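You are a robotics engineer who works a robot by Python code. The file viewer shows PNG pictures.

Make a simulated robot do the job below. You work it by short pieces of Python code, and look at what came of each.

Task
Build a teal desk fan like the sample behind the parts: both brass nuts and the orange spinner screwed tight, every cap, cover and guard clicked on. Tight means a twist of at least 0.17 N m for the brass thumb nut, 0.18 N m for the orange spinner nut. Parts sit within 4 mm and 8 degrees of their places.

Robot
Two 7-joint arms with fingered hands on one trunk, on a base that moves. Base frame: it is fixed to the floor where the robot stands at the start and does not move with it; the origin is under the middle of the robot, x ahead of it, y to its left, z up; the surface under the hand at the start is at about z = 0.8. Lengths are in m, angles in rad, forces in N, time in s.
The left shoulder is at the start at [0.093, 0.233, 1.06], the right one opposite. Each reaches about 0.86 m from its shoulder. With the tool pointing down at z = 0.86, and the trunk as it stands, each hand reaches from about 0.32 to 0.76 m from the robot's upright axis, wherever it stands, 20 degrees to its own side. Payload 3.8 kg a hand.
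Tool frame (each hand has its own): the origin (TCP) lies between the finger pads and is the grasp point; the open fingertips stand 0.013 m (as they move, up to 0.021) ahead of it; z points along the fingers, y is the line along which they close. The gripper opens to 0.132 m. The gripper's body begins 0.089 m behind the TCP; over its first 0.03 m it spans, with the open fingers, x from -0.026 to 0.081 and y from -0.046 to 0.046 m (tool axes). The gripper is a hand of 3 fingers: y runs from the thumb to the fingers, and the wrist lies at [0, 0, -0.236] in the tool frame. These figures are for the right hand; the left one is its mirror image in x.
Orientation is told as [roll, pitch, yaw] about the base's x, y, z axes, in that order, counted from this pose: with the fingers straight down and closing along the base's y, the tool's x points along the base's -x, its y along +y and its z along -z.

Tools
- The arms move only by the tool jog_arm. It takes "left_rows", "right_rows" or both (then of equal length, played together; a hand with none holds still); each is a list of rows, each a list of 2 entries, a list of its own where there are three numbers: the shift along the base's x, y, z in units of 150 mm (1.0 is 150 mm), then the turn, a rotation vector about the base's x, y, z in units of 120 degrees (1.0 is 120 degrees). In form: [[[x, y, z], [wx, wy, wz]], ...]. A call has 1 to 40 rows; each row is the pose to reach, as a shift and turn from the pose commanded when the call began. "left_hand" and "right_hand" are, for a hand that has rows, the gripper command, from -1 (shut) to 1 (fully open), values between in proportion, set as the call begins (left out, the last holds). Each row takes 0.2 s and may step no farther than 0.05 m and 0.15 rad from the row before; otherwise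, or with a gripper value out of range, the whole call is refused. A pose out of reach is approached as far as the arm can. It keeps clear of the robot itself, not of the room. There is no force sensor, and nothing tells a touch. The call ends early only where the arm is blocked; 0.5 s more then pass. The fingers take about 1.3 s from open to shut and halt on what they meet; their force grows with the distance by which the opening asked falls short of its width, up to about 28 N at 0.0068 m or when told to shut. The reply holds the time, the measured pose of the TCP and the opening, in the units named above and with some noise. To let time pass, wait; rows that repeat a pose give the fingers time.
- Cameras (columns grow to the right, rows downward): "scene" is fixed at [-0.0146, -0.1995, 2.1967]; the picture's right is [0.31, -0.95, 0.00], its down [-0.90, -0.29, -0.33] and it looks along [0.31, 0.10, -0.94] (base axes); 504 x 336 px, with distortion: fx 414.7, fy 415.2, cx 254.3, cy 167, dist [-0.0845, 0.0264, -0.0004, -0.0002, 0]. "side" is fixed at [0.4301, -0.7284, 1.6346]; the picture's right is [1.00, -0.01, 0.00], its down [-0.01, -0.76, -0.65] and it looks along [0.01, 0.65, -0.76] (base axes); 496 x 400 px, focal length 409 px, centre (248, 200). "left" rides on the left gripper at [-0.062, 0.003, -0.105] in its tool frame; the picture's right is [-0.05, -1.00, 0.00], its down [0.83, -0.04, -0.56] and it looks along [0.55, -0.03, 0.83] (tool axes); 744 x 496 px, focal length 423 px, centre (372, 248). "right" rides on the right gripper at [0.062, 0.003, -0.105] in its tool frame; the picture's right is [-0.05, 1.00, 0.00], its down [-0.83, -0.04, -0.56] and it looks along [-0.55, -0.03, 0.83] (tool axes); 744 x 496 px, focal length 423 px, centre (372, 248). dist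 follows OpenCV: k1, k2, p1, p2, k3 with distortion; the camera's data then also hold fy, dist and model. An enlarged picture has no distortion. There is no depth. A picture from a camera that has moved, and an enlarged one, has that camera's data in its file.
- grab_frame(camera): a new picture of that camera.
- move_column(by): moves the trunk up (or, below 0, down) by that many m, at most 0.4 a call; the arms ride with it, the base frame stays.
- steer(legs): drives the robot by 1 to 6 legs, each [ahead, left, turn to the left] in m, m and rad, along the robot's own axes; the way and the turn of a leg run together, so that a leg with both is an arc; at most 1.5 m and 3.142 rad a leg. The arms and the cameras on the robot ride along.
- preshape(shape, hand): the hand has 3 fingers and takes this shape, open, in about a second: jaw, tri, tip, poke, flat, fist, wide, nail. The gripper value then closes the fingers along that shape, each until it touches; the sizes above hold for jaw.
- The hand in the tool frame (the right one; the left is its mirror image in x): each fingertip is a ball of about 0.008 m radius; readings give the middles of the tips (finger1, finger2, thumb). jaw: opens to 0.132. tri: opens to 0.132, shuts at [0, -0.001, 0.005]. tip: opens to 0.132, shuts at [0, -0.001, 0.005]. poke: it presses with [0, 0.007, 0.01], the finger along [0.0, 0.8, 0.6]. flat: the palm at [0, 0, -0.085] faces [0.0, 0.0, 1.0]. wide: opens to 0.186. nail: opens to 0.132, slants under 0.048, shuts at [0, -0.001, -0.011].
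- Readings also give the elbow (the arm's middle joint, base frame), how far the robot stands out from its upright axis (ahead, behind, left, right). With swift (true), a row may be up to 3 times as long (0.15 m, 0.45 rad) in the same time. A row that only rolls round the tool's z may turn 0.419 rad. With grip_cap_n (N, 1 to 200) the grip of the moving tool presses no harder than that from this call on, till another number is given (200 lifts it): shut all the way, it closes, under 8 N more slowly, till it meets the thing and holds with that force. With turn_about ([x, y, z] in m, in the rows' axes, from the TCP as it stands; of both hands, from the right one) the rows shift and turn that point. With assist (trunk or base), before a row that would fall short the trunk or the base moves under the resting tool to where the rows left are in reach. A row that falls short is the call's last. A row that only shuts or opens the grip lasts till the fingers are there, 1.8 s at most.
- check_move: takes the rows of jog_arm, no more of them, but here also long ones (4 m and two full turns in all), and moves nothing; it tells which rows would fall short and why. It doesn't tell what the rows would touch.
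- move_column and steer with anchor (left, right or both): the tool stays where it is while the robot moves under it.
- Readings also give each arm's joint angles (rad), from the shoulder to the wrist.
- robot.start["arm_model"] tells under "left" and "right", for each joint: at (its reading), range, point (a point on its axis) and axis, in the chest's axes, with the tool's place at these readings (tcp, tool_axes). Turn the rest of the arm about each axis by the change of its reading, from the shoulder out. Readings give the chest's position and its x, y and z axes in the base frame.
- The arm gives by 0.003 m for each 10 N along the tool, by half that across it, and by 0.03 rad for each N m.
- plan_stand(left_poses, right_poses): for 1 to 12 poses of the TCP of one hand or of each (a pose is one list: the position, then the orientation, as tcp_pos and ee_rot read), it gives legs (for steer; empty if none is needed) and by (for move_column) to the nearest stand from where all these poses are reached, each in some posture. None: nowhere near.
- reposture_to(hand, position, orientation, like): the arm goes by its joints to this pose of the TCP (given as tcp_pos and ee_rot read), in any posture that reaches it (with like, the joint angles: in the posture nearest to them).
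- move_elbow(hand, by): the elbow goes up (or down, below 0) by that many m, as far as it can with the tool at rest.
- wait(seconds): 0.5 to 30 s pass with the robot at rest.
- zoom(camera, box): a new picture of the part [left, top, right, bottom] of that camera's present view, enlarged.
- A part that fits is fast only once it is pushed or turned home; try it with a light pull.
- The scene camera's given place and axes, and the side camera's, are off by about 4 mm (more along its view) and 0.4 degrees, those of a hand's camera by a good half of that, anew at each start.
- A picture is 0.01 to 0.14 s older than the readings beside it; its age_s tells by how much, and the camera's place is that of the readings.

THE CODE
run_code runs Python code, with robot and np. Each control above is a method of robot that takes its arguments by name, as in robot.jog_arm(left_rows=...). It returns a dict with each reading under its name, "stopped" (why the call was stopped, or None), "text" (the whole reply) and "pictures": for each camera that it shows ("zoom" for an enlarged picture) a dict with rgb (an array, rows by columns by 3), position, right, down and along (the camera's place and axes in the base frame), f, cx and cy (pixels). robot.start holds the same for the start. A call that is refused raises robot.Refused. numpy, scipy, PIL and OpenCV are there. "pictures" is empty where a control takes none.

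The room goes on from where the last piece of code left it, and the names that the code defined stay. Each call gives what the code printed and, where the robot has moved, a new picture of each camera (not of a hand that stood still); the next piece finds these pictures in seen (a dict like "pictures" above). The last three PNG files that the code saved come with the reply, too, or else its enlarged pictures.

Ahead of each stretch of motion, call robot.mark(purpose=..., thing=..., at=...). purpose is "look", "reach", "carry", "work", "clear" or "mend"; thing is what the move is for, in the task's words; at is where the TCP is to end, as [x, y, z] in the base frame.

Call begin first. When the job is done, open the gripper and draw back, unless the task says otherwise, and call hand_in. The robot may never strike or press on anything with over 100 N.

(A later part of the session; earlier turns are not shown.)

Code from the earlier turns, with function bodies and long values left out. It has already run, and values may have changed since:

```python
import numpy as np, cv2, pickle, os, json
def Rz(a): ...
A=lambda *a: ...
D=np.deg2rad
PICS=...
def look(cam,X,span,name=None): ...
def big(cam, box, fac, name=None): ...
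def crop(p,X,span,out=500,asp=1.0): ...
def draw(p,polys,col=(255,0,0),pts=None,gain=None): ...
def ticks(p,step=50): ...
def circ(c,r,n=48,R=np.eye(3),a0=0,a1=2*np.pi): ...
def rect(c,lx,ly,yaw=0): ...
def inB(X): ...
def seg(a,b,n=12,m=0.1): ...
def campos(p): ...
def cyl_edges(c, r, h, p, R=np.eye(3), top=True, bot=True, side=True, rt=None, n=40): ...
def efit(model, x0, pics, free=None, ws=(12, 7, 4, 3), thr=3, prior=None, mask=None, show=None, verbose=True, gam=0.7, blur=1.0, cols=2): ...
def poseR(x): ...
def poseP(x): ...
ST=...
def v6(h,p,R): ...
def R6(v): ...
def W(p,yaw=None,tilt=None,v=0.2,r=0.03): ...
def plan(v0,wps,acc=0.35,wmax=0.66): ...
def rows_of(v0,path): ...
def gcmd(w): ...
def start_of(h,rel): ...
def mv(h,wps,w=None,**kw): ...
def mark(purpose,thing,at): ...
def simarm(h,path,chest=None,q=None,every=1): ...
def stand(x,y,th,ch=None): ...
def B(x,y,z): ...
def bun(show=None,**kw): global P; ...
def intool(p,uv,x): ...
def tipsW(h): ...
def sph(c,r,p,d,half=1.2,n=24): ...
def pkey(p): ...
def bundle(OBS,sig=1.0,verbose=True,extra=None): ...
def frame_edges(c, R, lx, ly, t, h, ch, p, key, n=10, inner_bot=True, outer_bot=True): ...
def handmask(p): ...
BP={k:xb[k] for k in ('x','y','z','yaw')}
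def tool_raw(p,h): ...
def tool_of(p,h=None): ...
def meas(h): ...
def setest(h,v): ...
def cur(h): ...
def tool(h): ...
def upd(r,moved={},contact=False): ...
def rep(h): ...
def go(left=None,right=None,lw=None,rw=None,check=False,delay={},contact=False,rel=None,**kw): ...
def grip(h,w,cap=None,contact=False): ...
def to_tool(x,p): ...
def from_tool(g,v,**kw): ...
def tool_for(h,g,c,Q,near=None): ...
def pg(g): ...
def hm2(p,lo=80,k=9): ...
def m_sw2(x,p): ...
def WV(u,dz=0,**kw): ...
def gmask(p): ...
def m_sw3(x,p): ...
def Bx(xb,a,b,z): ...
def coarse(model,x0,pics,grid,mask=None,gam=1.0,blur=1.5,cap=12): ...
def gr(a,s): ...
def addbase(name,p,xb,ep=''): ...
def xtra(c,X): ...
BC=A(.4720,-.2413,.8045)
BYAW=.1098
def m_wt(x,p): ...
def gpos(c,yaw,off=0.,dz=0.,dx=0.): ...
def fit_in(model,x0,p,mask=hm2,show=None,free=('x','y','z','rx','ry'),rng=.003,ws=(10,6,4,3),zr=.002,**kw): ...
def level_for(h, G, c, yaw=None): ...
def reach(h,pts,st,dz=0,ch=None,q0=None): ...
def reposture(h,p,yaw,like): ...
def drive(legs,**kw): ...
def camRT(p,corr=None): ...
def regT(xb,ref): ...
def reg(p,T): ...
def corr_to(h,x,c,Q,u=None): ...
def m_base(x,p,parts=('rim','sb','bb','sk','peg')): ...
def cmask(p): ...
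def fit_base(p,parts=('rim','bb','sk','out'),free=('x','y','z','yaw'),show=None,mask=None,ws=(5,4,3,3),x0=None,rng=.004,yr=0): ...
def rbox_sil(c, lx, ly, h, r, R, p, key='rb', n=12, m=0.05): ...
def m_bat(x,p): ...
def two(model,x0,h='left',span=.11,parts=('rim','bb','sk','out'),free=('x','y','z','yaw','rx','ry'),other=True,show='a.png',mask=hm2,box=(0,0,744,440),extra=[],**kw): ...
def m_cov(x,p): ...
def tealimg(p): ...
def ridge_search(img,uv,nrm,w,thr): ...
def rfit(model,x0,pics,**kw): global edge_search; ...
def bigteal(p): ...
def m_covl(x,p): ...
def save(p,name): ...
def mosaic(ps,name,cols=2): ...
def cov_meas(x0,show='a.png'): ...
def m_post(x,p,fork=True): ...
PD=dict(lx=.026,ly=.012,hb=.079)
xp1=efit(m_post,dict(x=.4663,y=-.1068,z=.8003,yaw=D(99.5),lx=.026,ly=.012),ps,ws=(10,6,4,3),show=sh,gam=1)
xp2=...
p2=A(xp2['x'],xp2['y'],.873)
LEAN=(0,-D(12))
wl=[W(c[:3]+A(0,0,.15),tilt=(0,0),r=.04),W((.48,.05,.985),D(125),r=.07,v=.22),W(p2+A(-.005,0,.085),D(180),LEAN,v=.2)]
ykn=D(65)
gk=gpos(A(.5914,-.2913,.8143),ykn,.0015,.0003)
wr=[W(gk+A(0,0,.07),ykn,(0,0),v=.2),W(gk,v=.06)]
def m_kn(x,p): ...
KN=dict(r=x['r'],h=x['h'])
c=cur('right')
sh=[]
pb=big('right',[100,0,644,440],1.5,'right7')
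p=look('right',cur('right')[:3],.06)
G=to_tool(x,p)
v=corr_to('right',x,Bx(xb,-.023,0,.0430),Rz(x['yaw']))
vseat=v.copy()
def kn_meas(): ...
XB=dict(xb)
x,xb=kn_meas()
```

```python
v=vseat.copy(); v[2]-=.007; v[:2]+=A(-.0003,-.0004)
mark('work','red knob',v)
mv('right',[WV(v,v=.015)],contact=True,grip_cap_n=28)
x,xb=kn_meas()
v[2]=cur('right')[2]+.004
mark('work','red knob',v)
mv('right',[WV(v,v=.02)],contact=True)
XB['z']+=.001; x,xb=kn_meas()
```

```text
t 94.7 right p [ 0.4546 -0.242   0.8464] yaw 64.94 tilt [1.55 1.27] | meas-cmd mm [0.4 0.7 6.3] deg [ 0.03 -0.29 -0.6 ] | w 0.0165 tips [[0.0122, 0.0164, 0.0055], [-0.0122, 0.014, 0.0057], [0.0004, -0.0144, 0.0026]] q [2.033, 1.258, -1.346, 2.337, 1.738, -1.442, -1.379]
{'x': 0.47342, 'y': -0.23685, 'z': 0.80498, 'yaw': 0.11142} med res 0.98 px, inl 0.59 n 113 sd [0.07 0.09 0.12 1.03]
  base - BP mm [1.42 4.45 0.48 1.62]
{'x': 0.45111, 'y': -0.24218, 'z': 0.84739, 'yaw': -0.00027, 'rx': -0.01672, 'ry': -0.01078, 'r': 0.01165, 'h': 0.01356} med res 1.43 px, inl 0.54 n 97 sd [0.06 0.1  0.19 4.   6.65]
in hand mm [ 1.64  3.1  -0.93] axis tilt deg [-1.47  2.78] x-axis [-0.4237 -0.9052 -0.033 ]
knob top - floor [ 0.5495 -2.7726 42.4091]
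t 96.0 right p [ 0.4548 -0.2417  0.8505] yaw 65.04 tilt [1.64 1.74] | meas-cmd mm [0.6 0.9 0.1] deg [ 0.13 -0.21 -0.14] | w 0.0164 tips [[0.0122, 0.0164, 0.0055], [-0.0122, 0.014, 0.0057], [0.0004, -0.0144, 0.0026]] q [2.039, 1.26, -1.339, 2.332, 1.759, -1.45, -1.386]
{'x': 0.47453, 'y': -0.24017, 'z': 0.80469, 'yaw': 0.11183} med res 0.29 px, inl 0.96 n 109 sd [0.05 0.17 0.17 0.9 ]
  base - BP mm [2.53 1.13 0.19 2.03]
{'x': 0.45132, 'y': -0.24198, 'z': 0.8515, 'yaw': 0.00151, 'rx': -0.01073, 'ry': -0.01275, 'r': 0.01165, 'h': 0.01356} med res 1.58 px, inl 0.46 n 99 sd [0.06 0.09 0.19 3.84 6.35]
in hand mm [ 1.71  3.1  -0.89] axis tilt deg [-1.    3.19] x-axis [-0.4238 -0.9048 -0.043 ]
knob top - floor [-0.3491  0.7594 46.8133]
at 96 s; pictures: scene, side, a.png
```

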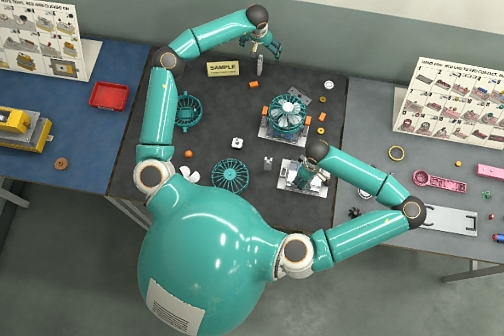

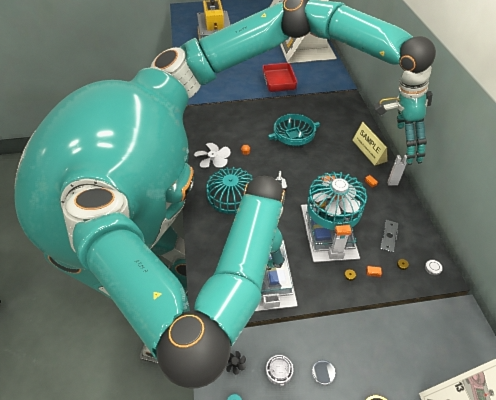

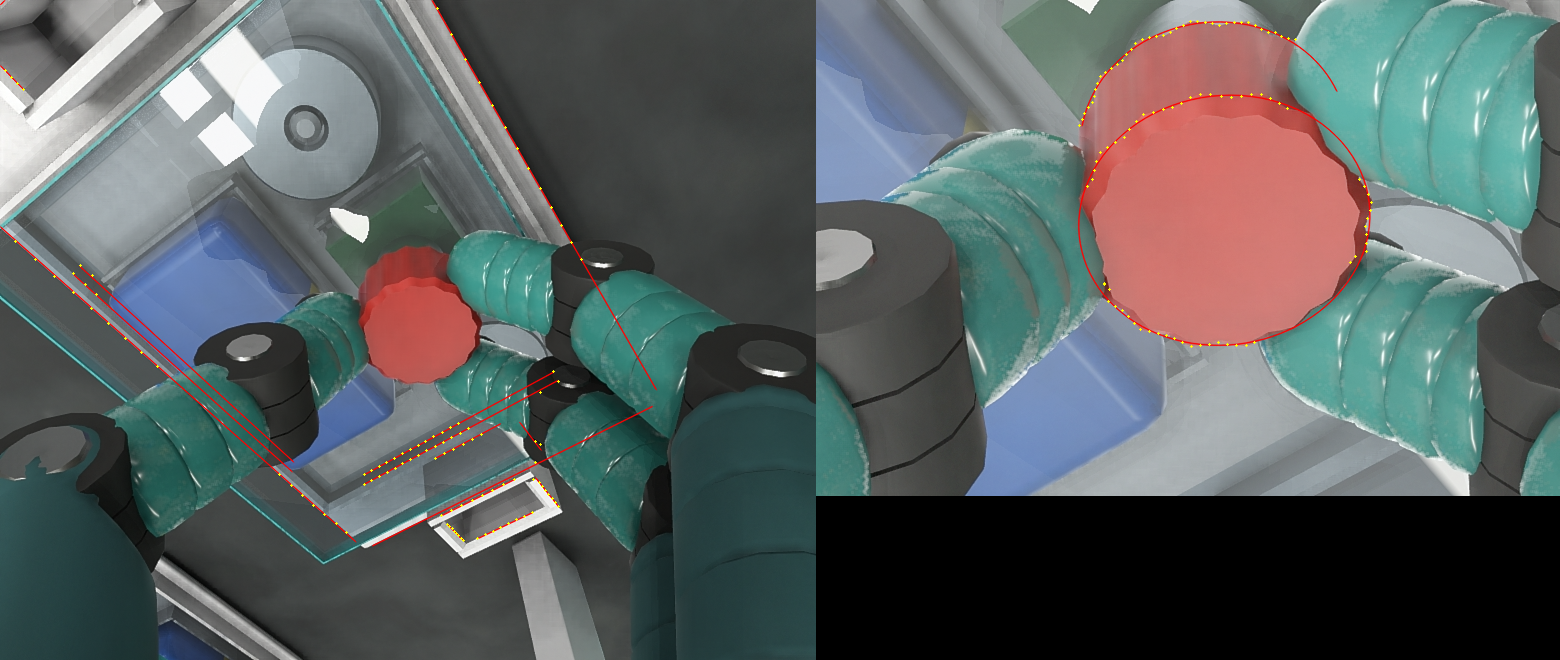

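```python
c=Bx(xb,-.023,0,.012); p=look('right',c,.07)
a=draw(p,[rect(c,.026,.030,xb['yaw']),rect(c-A(0,0,.006),.0307,.0348,xb['yaw'])],(255,0,0)); a=draw(a,[rect(c+A(0,0,.004),.026,.030,xb['yaw'])],(0,0,255))
xb7=fit_base(PICS['right7'],parts=('rim','sk','out'),x0=XB); c=Bx(xb7,-.023,0,.012); p7=crop('right7',c,.07,744,.666)
b=draw(p7,[rect(c,.026,.030,xb['yaw']),rect(c-A(0,0,.006),.0307,.0348,xb['yaw'])],(255,0,0))
mosaic([a,b,p,p7],'a.png')
```

```text
{'x': 0.47434, 'y': -0.24051, 'z': 0.80523, 'yaw': 0.10944} med res 0.36 px, inl 0.94 n 137 sd [0.06 0.16 0.17 0.84]
  base - BP mm [ 2.34  0.79  0.73 -0.36]
at 96 s; pictures: a.png
```

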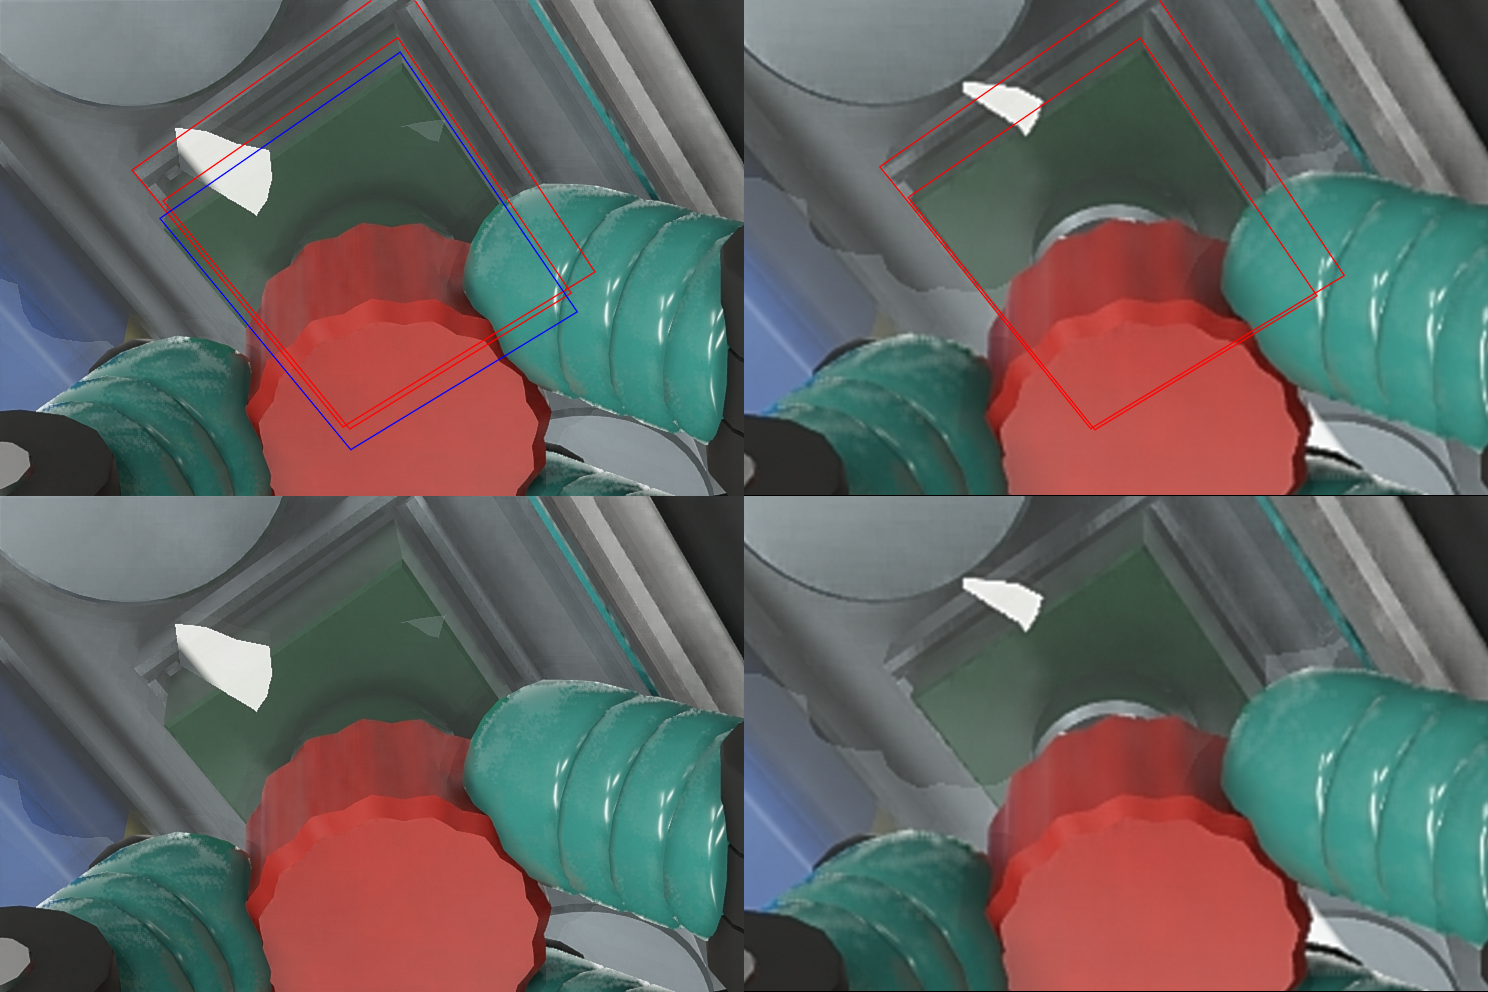

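```python
v=ST['cmd']['right'].copy(); v[2]=.8450
mark('work','red knob',v)
mv('right',[WV(v,v=.02)],contact=True)
mark('clear','red knob',v)
grip('right',0.030,contact=True); ST['con']['right']=False
c=cur('right'); p1=A(xp1['x'],xp1['y'],.873); y1=xp1['yaw']
mark('reach','near post',p1)
mv('right',[W(c[:3]+A(0,0,.085),tilt=(0,0),r=.03),W(p1+A(0,0,.075),y1,r=.025),W(p1+A(0,0,.055),v=.08)])
sh=[]; pb=big('right',[100,0,644,440],1.5,'right8'); xb=fit_base(pb,show=sh,parts=('sk','out'),x0=dict(XB,z=.8045),free=('x','y','yaw'))
p=look('right',p1-A(0,0,.02),.14); x=fit_in(m_post,dict(xp1,z=.8005),p,free=('x','y','yaw'),zr=0,show=sh,gam=1); 
ps=look('side',BC,.2); xs_=fit_base(ps,parts=('sk','out'),x0=dict(XB,z=.8045),free=('x','y','yaw'),show=sh); ps=look('scene',BC,.24); xs_=fit_base(ps,parts=('sk','out'),x0=dict(XB,z=.8045),free=('x','y','yaw'),show=sh)
mosaic(sh,'a.png')
```

```text
t 96.9 right p [ 0.4533 -0.2424  0.847 ] yaw 65.04 tilt [1.72 1.52] | meas-cmd mm [-0.9  0.3  2. ] deg [ 0.13 -0.13 -0.35] | w 0.0161 tips [[0.0122, 0.0164, 0.0055], [-0.0123, 0.012, 0.004], [0.0004, -0.0144, 0.0026]] q [2.077, 1.271, -1.374, 2.339, 1.765, -1.429, -1.386]
t 98.4 right p [ 0.4528 -0.2416  0.8478] yaw 65.03 tilt [1.77 1.59] | meas-cmd mm [-1.4  1.1  2.8] deg [ 0.11 -0.08 -0.28] | w 0.0333 tips [[0.0118, 0.0231, 0.0049], [-0.0122, 0.0222, 0.0056], [-0.0001, -0.0238, 0.0034]] q [2.077, 1.269, -1.374, 2.34, 1.765, -1.429, -1.382]
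t 100.8 right p [ 0.4667 -0.1065  0.9284] yaw 100.88 tilt [-0.02 -0.05] | meas-cmd mm [0.6 0.1 0.6] deg [ 0.14 -0.03 -0.08] | w 0.0317 tips [[0.0118, 0.0231, 0.0049], [-0.0122, 0.0222, 0.0056], [0.0005, -0.0252, 0.0045]] q [2.304, 0.817, -1.25, 2.091, 1.916, -1.58, -1.735]
{'x': 0.47374, 'y': -0.24003, 'z': 0.8045, 'yaw': 0.1095} med res 0.12 px, inl 1.00 n 30 sd [49.7   5.46  1.7 ]
  base - BP mm [ 1.74  1.27  0.   -0.3 ]
{'x': 0.46713, 'y': -0.10569, 'z': 0.8005, 'yaw': 1.74811, 'lx': 0.02598, 'ly': 0.01202} med res 0.17 px, inl 1.00 n 72 sd [ 0.22  0.08 17.97]
{'x': 0.47385, 'y': -0.2408, 'z': 0.8045, 'yaw': 0.10625} med res 0.46 px, inl 0.95 n 75 sd [0.15 0.14 2.76]
  base - BP mm [ 1.85  0.5   0.   -3.55]
{'x': 0.47364, 'y': -0.24098, 'z': 0.8045, 'yaw': 0.11048} med res 0.30 px, inl 0.87 n 190 sd [0.06 0.07 0.91]
  base - BP mm [1.64 0.32 0.   0.68]
at 101 s; pictures: scene, right, side, a.png
```

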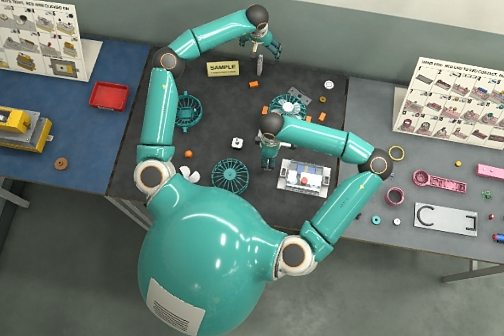

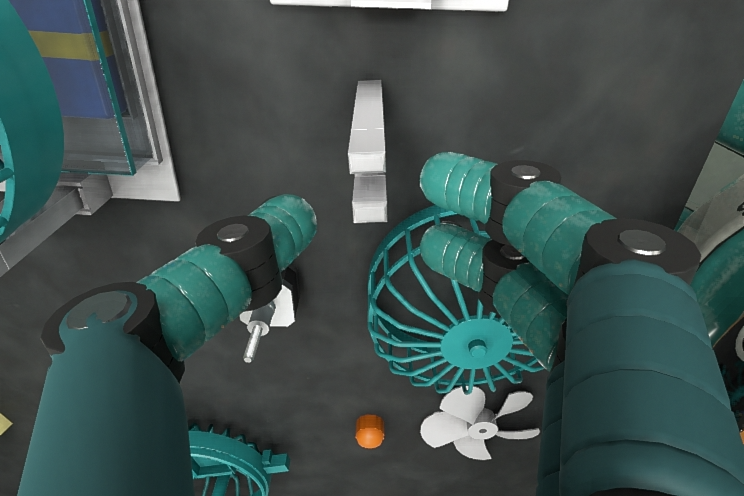

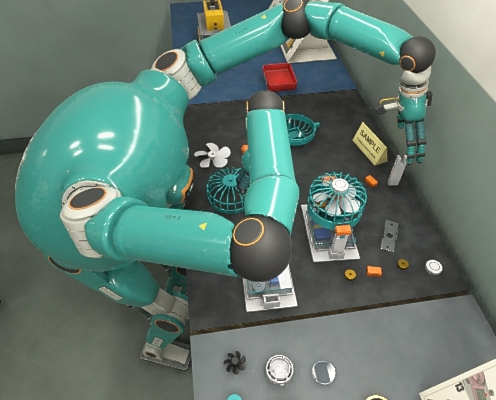

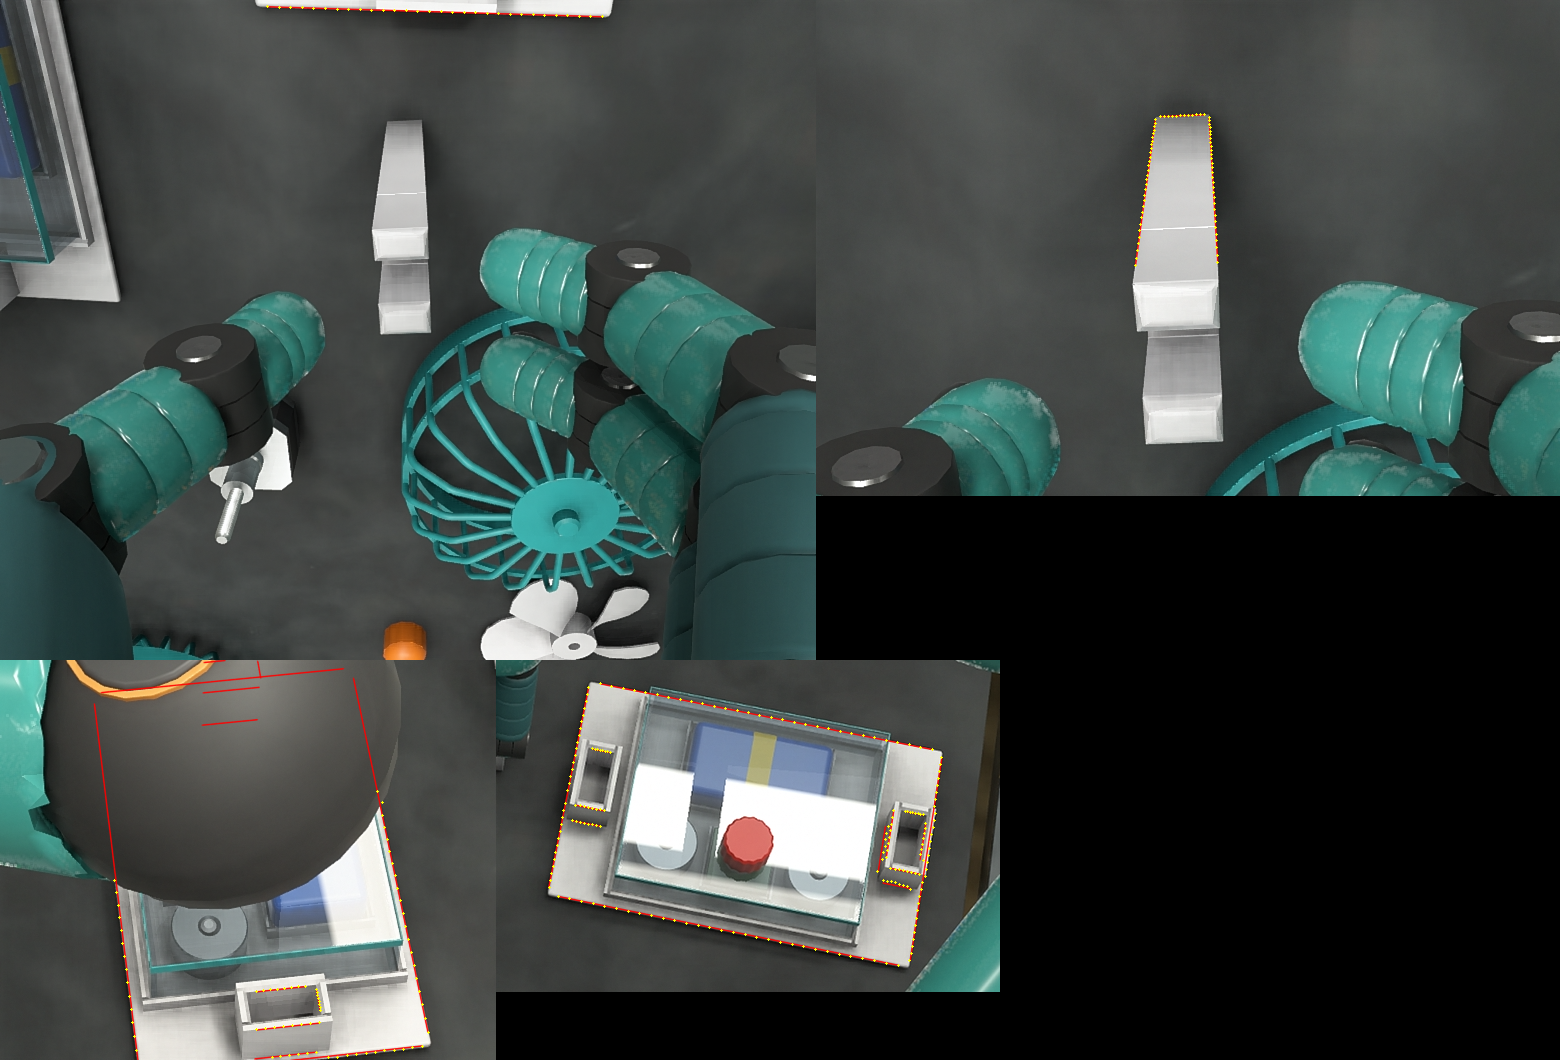

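```python
def setBP(x,y,yaw):
    global BC,BYAW
    BP.update(x=x,y=y,yaw=yaw); BC=A(x,y,BP['z']); BYAW=yaw
setBP(.4737,-.2409,.110)
def close(h,cap):
    return mv(h,np.tile(ST['cmd'][h],(2,1)),0,grip_cap_n=cap)
p1=A(.4668,-.1060,.873)
mark('reach','near post',p1)
mv('right',[W(p1,y1,(0,0),v=.07)])
close('right',25)
def m_post2(x,p):
    R=poseR(x); c=poseP(x); o=m_post(x,p)
    o+=[seg(c+R@A(s*.013,-.006,.079),c+R@A(s*.013,.006,.079),8) for s in (-1,1) if (R[:,0]*s)@(campos(p)-c)>0][:1] or [seg(c,c+1e-4,8)]
    return o
p=big('right',[250,40,500,380],2.5); save(ticks(p),'b.png')
x=fit_in(m_post,dict(xp1,x=p1[0],y=p1[1],z=.8005,rx=0,ry=0),p,free=('x','y','yaw','rx','ry'),zr=0,show='a.png',gam=1); G=to_tool(x,p); pg(G)
```

```text
t 102.3 right p [ 0.4665 -0.1061  0.8733] yaw 100.83 tilt [-0.01 -0.01] | meas-cmd mm [-0.8 -0.3  1. ] deg [ 0.09 -0.03 -0.02] | w 0.0317 tips [[0.0118, 0.0231, 0.0049], [-0.0122, 0.0222, 0.0056], [0.0005, -0.0252, 0.0045]] q [2.218, 0.792, -1.332, 2.14, 1.785, -1.503, -1.702]
t 104.0 right p [ 0.4665 -0.1061  0.8733] yaw 100.83 tilt [-0.01 -0.01] | meas-cmd mm [-0.4 -0.3  0.4] deg [ 0.06 -0.01 -0.08] | w 0.0102 tips [[0.0117, 0.0139, 0.0042], [-0.0118, 0.013, 0.0039], [-0.0001, -0.01, 0.0031]] q [2.218, 0.792, -1.332, 2.14, 1.784, -1.503, -1.702]
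{'x': 0.46935, 'y': -0.10439, 'z': 0.8005, 'yaw': 1.76331, 'lx': 0.02598, 'ly': 0.01202, 'rx': 0.02629, 'ry': -0.06098} med res 0.21 px, inl 1.00 n 58 sd [ 0.18  0.07 14.78  3.55  1.36]
in hand mm [-1.17 -3.09 72.82] axis tilt deg [0.83 3.71] x-axis [-0.9999  0.004  -0.0143]
at 104 s; pictures: scene, right, side, b.png, a.png
```

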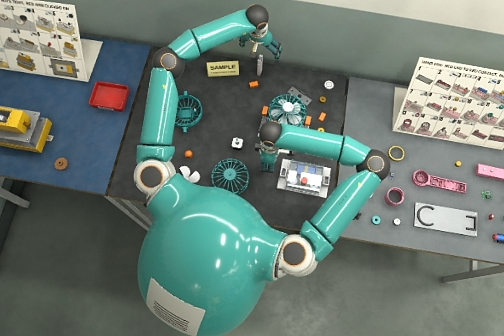

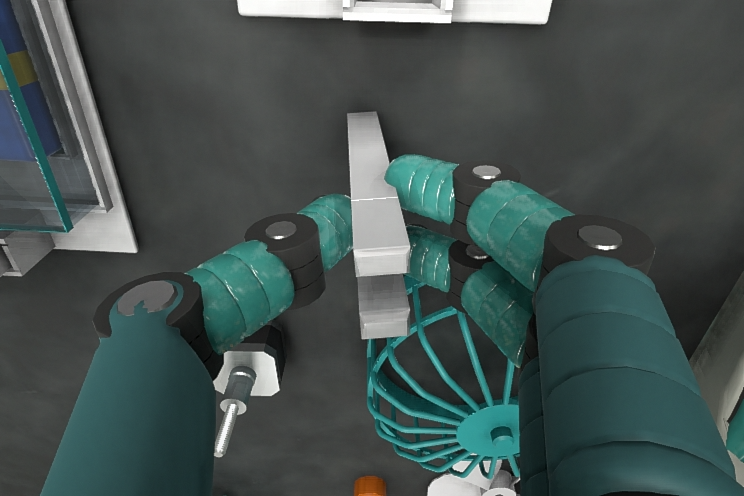

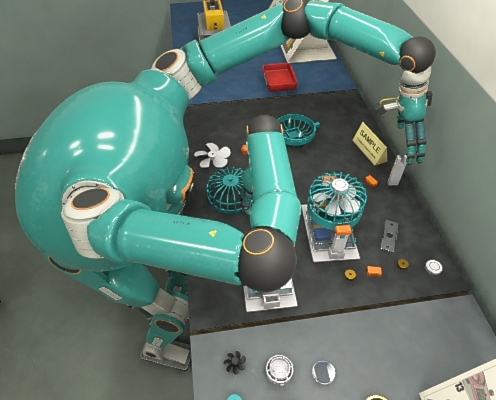

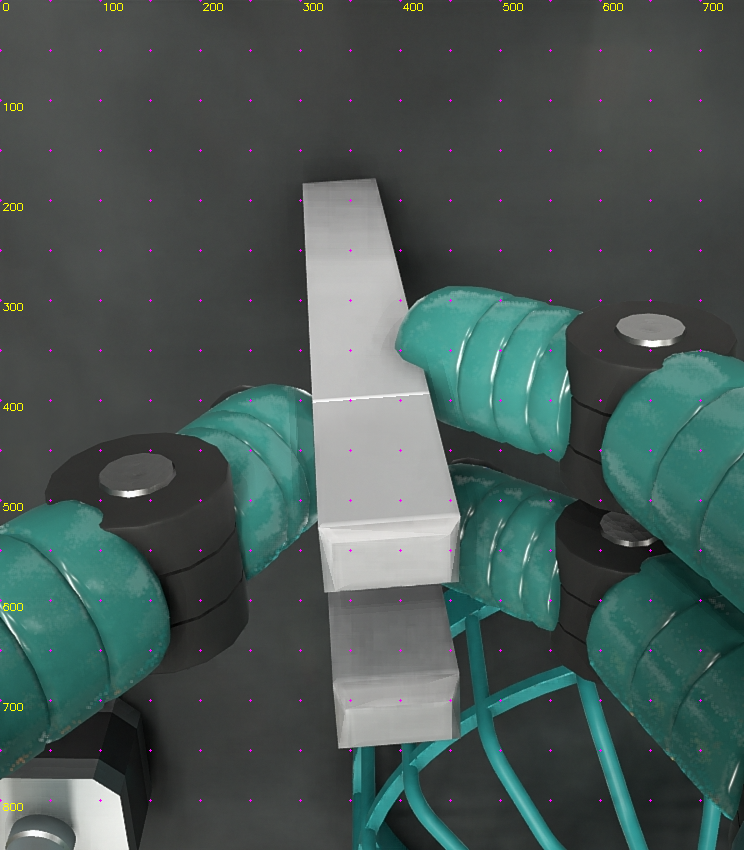

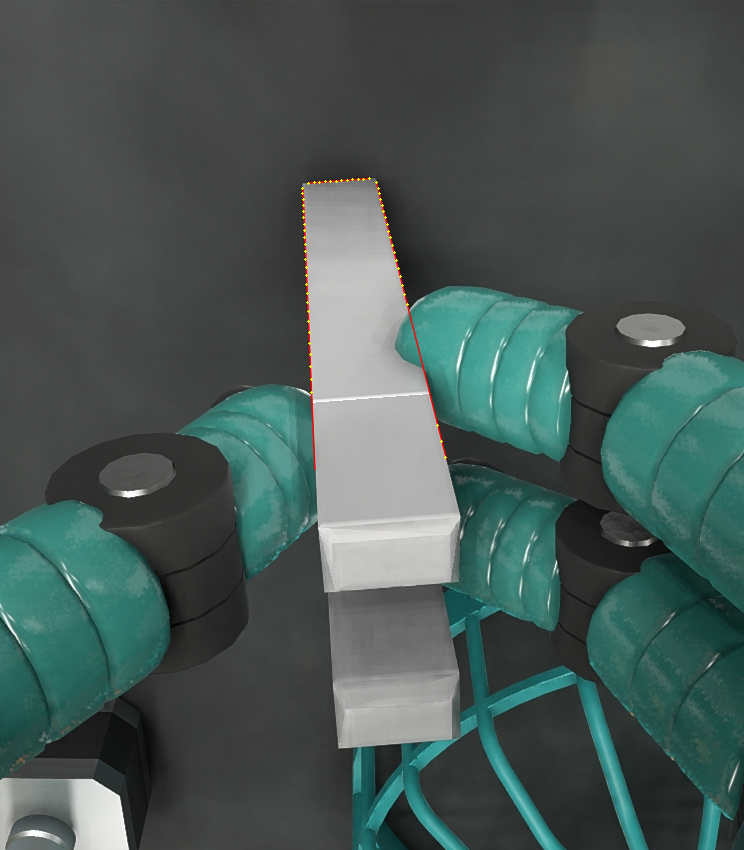

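```python
def m_post2(x,p):
    R=poseR(x); c=poseP(x); o=m_post(x,p); ht=x.get('ht',PD.get('ht'))
    s=p['_vis'].setdefault('s',1 if R[:,0]@(campos(p)-c)>0 else -1)
    o+=[seg(c+R@A(-s*.013,-.006,ht),c+R@A(-s*.013,.006,ht),20)]
    return o
sh=[]
a=efit(m_post2,dict(xp1,x=.4668,y=-.106,z=.8005,ht=.103),[crop('right8',A(.467,-.106,.86),.1,500),crop('side0',A(.467,-.106,.86),.12,500),crop('right5',A(.467,-.106,.86),.12,500)],free=['x','y','z','yaw','ht'],gam=1,show=sh,mask=hm2)
PD['ht']=a['ht']
x=efit(m_post2,x,[p],free=['x','y','z','yaw','rx','ry'],gam=1,show=sh,mask=hm2,ws=(14,8,4,3)); G=to_tool(x,p); pg(G); mosaic(sh,'a.png',4)
```

```text
{'x': 0.46637, 'y': -0.10652, 'z': 0.801, 'yaw': 1.7536, 'lx': 0.02598, 'ly': 0.01202, 'ht': 0.10182} med res 0.25 px, inl 0.86 n 258 sd [0.03 0.16 0.25 2.3  0.15]
{'x': 0.46944, 'y': -0.10483, 'z': 0.80204, 'yaw': 1.75877, 'lx': 0.02598, 'ly': 0.01202, 'rx': 0.02162, 'ry': -0.06264} med res 0.07 px, inl 1.00 n 58 sd [ 0.19  0.08  0.29 14.99  2.47  1.08]
in hand mm [-0.71 -3.09 71.29] axis tilt deg [0.55 3.75] x-axis [-1.     -0.0007 -0.0097]
scaled a.png 0.802
at 104 s; pictures: a.png
```

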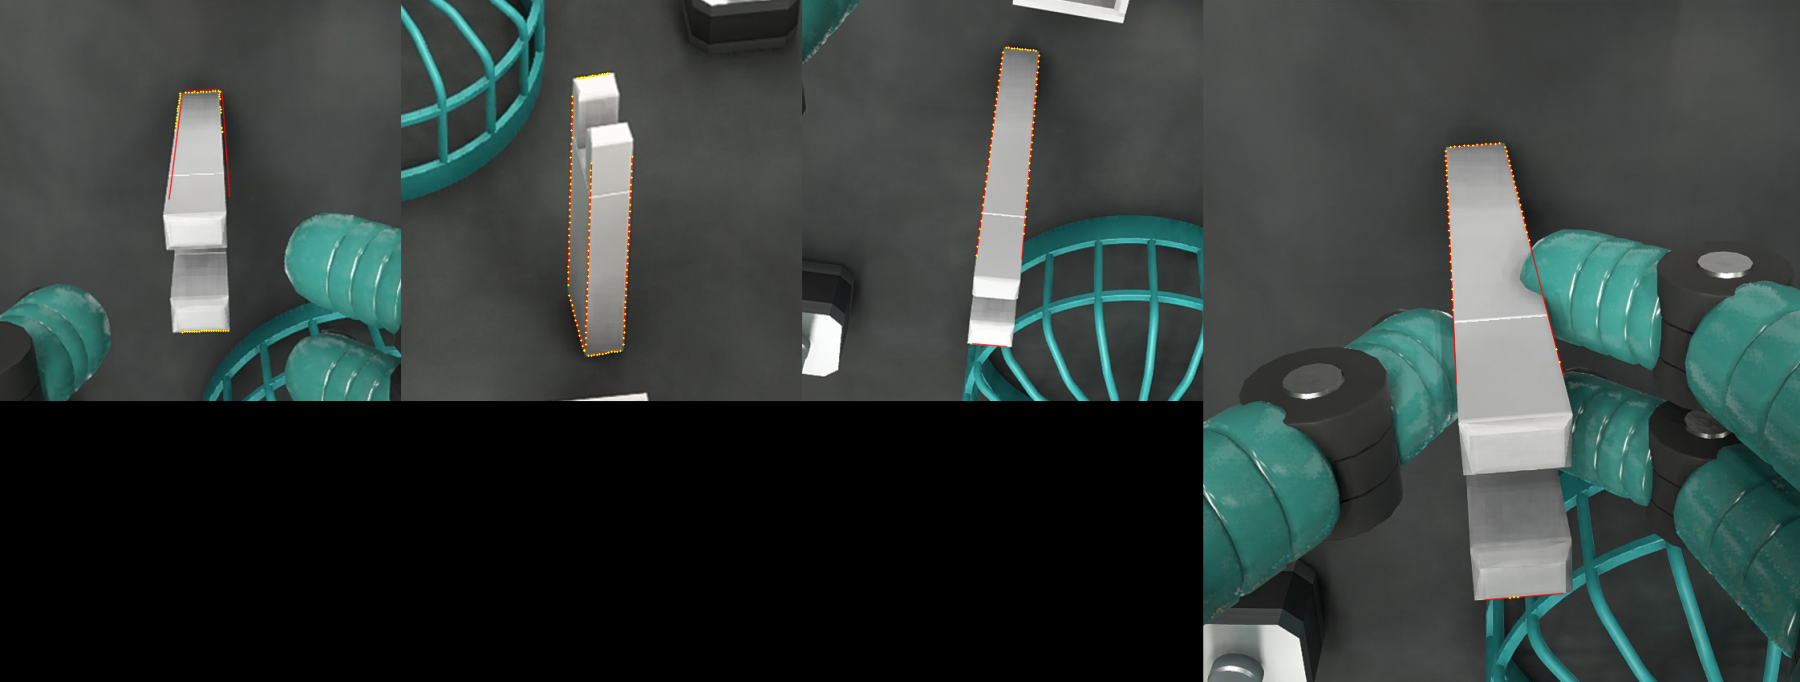

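```python
c=cur('right'); v=tool_for('right',G,Bx(BP,0,-.076,.024+.006),Rz(BYAW),near=D(6)); print(v)
wps=[W(c[:3]+A(0,0,.075),v=.15,r=.03),WV(v,.045,r=.03),WV(v,v=.07)]
mv('right',wps,check=True)
mark('carry','near post',v)
mv('right',wps)
def post_meas(h,G,others=('side','scene'),show='a.png',parts=('sk','out','rim')):
    sh=[]; pb=big(h,[0,0,744,440],1.5); xb=fit_base(pb,show=sh,parts=parts,yr=.008)
    p=reg(big(h,[250,40,500,380],2),regT(xb,BP)); x0=from_tool(G,cur(h)); 
    x=fit_in(m_post2,x0,p,free=('x','y','z','yaw','rx','ry'),zr=0,show=sh,gam=1,ws=(14,8,4,3),prior=dict(yaw=.01,z=.0003))
    print('own camera: bottom in base frame',Rz(-BYAW)@(poseP(x)-BC)*1000,'tilt',np.degrees([x['rx'],x['ry']]),'yaw',np.degrees(x['yaw']-BYAW))
    ps=[p]
    for cam in others:
        q=look(cam,BC+A(0,0,.03),.26); xq=fit_base(q,parts=('sk','out'),free=('x','y','yaw'),rng=.003); q=reg(look(cam,poseP(x)+A(0,0,.035),.15),regT(xq,BP)); sh.append(draw(q,m_post2(x,q))); ps.append(q)
    mosaic(sh,show); return x,ps
x,ps=post_meas('right',G)
```

```text
[ 0.4822 -0.318   0.9058  0.111   0.064   0.0169]
19 rows: every row is in reach
right fingertips at the last pose, as now bent (base frame): [[0.468, -0.306, 0.901], [0.492, -0.303, 0.902], [0.482, -0.327, 0.901]]
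t 108.2 right p [ 0.4823 -0.3178  0.9058] yaw 6.39 tilt [3.65 0.86] | meas-cmd mm [ 0.2  0.4 -0.1] deg [ 0.04 -0.02 -0.18] | w 0.0103 tips [[0.0119, 0.0133, 0.0044], [-0.0118, 0.013, 0.0039], [-0.0001, -0.01, 0.0031]] q [2.173, 1.506, -1.384, 2.194, 1.923, -1.492, -0.719]
{'x': 0.47395, 'y': -0.24076, 'z': 0.80479, 'yaw': 0.11224} med res 0.33 px, inl 0.85 n 156 sd [0.12 0.07 0.11 1.32]
  base - BP mm [0.25 0.14 0.29 2.24]
{'x': 0.48111, 'y': -0.31821, 'z': 0.83701, 'yaw': 0.09454, 'rx': -0.01992, 'ry': -0.0241} med res 0.15 px, inl 0.94 n 68 sd [ 0.14  0.17  0.5  11.55  1.92  4.22]
own camera: bottom in base frame [ -1.1263 -77.6531  32.5116] tilt [-1.1415 -1.3807] yaw -0.8859512736167453
{'x': 0.47388, 'y': -0.24134, 'z': 0.8045, 'yaw': 0.10952} med res 0.29 px, inl 0.85 n 65 sd [0.21 0.11 3.  ]
  base - BP mm [ 0.18 -0.44  0.   -0.48]
{'x': 0.47354, 'y': -0.24102, 'z': 0.8045, 'yaw': 0.10919} med res 0.30 px, inl 0.88 n 160 sd [0.07 0.09 1.08]
  base - BP mm [-0.16 -0.12  0.   -0.81]
scaled a.png 0.968
at 108 s; pictures: scene, right, side, a.png
```

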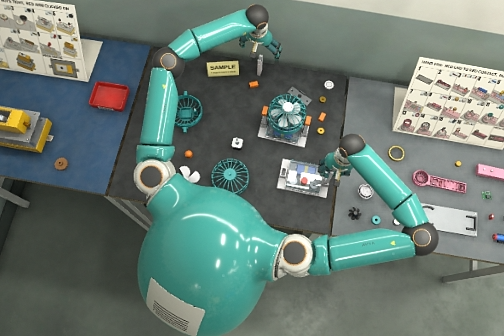

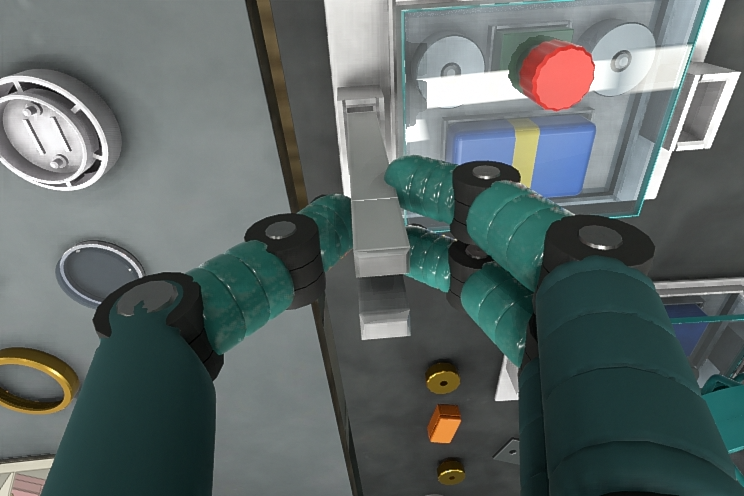

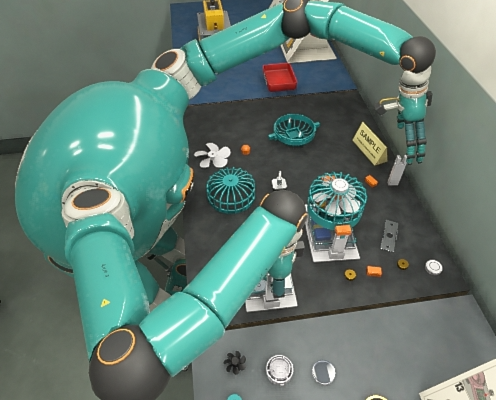

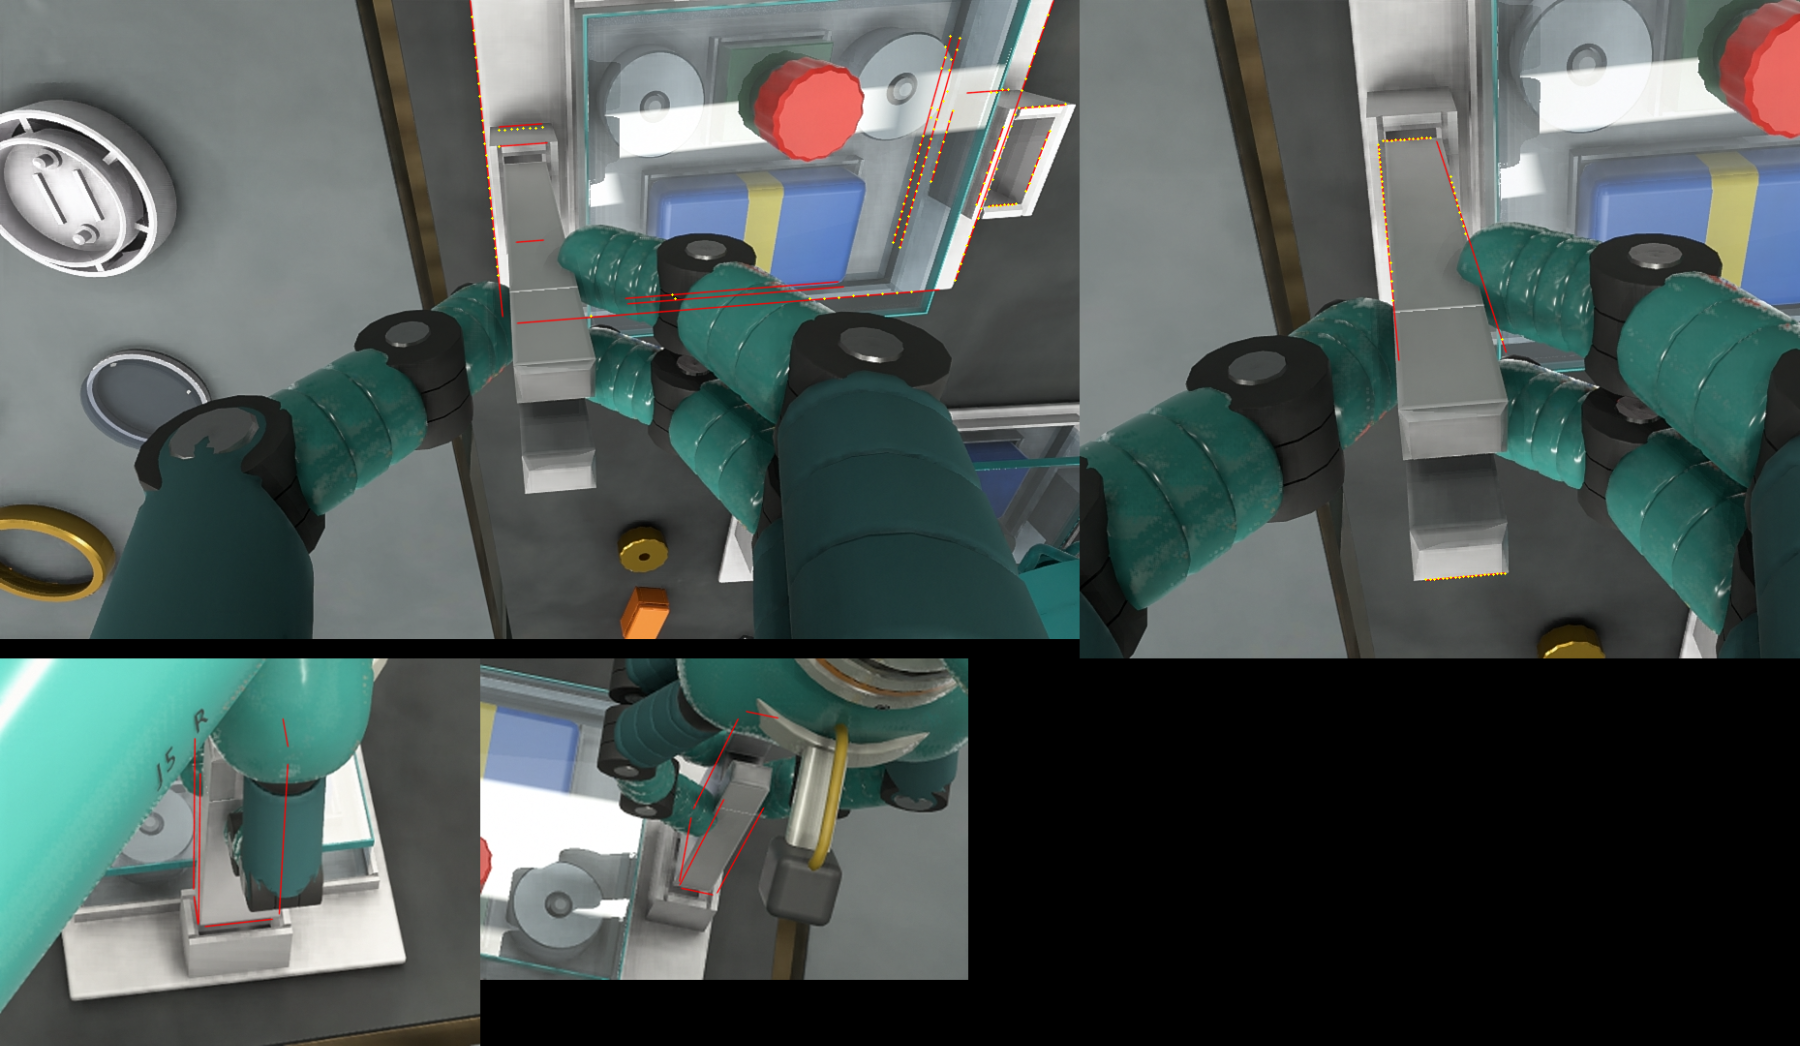

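```python
x0=from_tool(G,cur('right')); T_=ps[0]['T']; c=T_[0]@poseP(x0)+T_[1]; x0.update(x=c[0],y=c[1],z=c[2])
print('from grip',Rz(-BYAW)@(poseP(x0)-BC)*1000,np.degrees([x0['rx'],x0['ry'],x0['yaw']-BYAW]))
sh=[]
x=efit(m_post2,x0,ps,free=['x','y','z','yaw','rx','ry'],gam=1,show=sh,mask=hm2,ws=(4,3,3),prior=dict(yaw=.01))
print('joint',Rz(-BYAW)@(poseP(x)-BC)*1000,np.degrees([x['rx'],x['ry'],x['yaw']-BYAW]))
q=reg(look('right',Bx(BP,0,-.076,.03),.06),T_); 
mosaic(sh+[draw(q,m_post2(x,q)+m_base(BP,q,[('sk',-1)]))],'a.png',2)
```

```text
from grip [ -0.1717 -75.8993  29.6658] [-0.0142 -0.1111  0.0217]
{'x': 0.48181, 'y': -0.3164, 'z': 0.83425, 'yaw': 0.11947, 'rx': -0.0029, 'ry': -0.00079} med res 0.68 px, inl 0.88 n 207 sd [0.07 0.08 0.12 5.48 1.39 1.65]
joint [ -0.2315 -75.93    29.7496] [-0.1663 -0.0453  0.5429]
at 108 s; pictures: a.png
```

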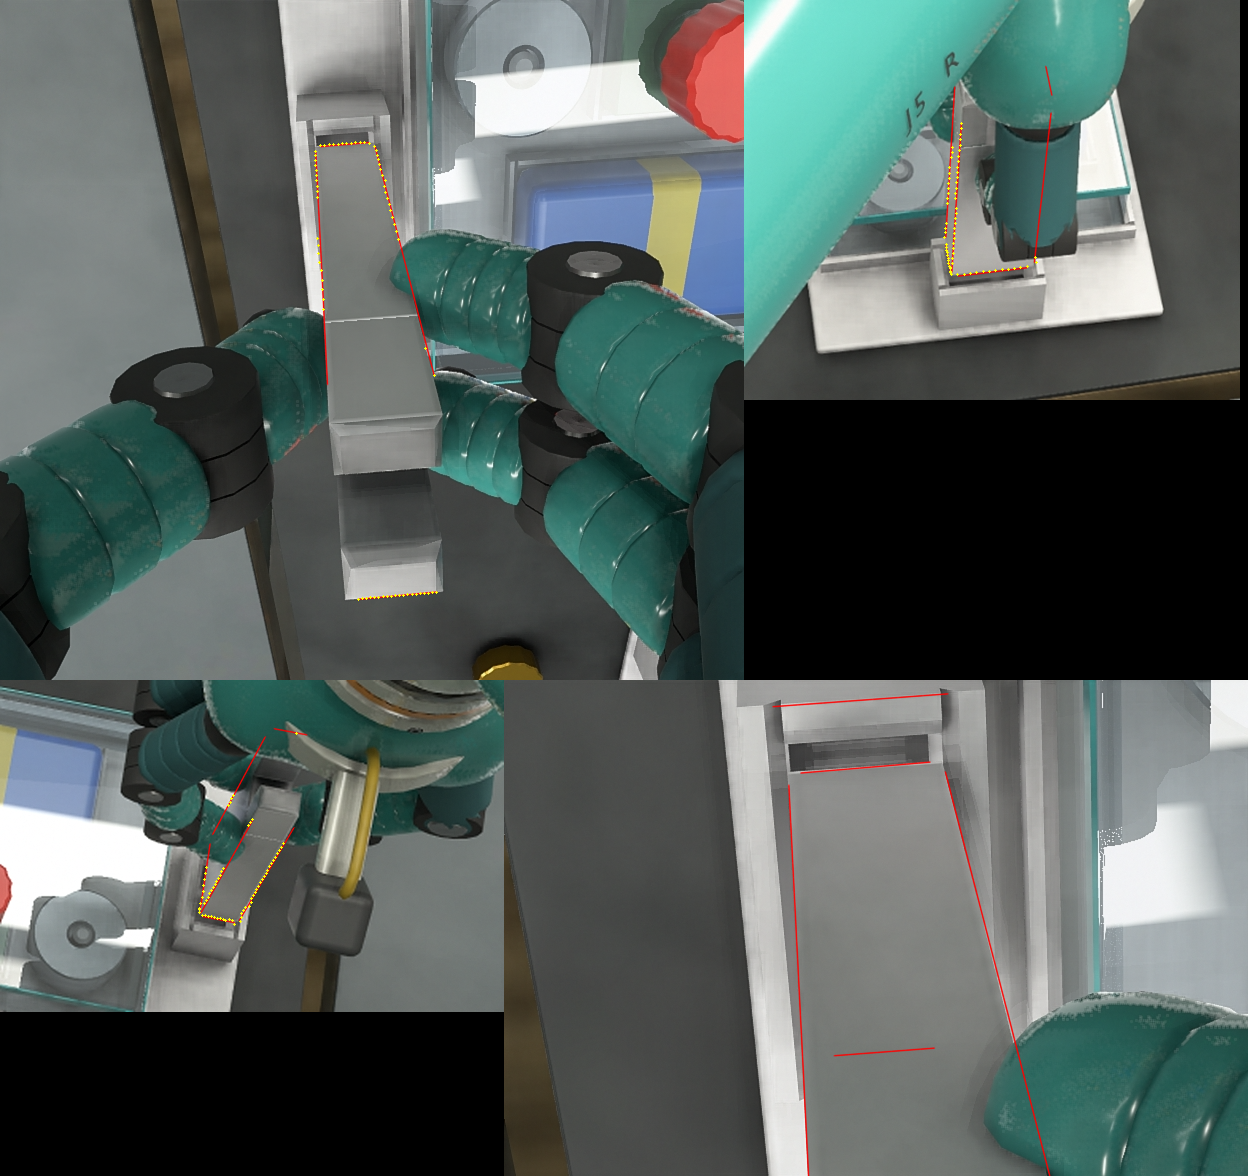

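```python
v=corr_to('right',dict(x,yaw=BYAW+.003),Bx(BP,0,-.076,0),Rz(BYAW)); print(v); vseat=v.copy()
mark('carry','near post',v)
mv('right',[WV(v,.026,v=.02,r=.0005),WV(v,-.001,v=.025)],contact=True)
def post_z(h,G):
    pb=big(h,[0,0,744,440],1.5); sh=[]; xb=fit_base(pb,show=sh,parts=('sk','out','rim'))
    p=big(h,[250,40,500,380],2); x0=from_tool(G,cur(h))
    m=lambda x,p: [o[(o[:,2]>BP['z']+.03)] if i<0 else o for i,o in enumerate(m_post2(x,p)[1:])]
    x=efit(m,x0,[p],free=['x','y','z','rx','ry'],show=sh,gam=1,mask=hm2,ws=(8,5,3),prior=dict(z=.001)); pg(to_tool(x,p))
    print('foot in base frame',Rz(-xb['yaw'])@(poseP(x)-poseP(xb))*1000,'tilt',np.degrees([x['rx'],x['ry']])); mosaic(sh,'a.png'); return x,xb
x,xb=post_z('right',G)
```

```text
[ 0.4826 -0.318   0.876   0.1085  0.0667  0.0155]
t 109.8 right p [ 0.4829 -0.3167  0.877 ] yaw 6.50 tilt [3.66 0.79] | meas-cmd mm [0.3 1.3 2. ] deg [ 0.28 -0.16 -0.1 ] | w 0.0105 tips [[0.0119, 0.0133, 0.0044], [-0.0118, 0.013, 0.0039], [-0.0001, -0.01, 0.0031]] q [2.161, 1.501, -1.456, 2.217, 1.868, -1.422, -0.716]
{'x': 0.4776, 'y': -0.23967, 'z': 0.80516, 'yaw': 0.09983} med res 0.71 px, inl 0.84 n 162 sd [0.11 0.09 0.13 1.24]
  base - BP mm [  3.9    1.23   0.66 -10.17]
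{'x': 0.48207, 'y': -0.31565, 'z': 0.8081, 'yaw': 0.11223, 'rx': 0.00324, 'ry': -0.01523} med res 0.18 px, inl 0.87 n 55 sd [ 0.68  0.16  0.68  3.49 12.91]
in hand mm [ 0.27 -3.31 68.85] axis tilt deg [1.25 3.64] x-axis [-0.9998  0.0001 -0.0219]
foot in base frame [ -3.1247 -76.0401   2.933 ] tilt [ 0.1859 -0.8726]
scaled a.png 0.968
at 110 s; pictures: scene, right, side, a.png
```

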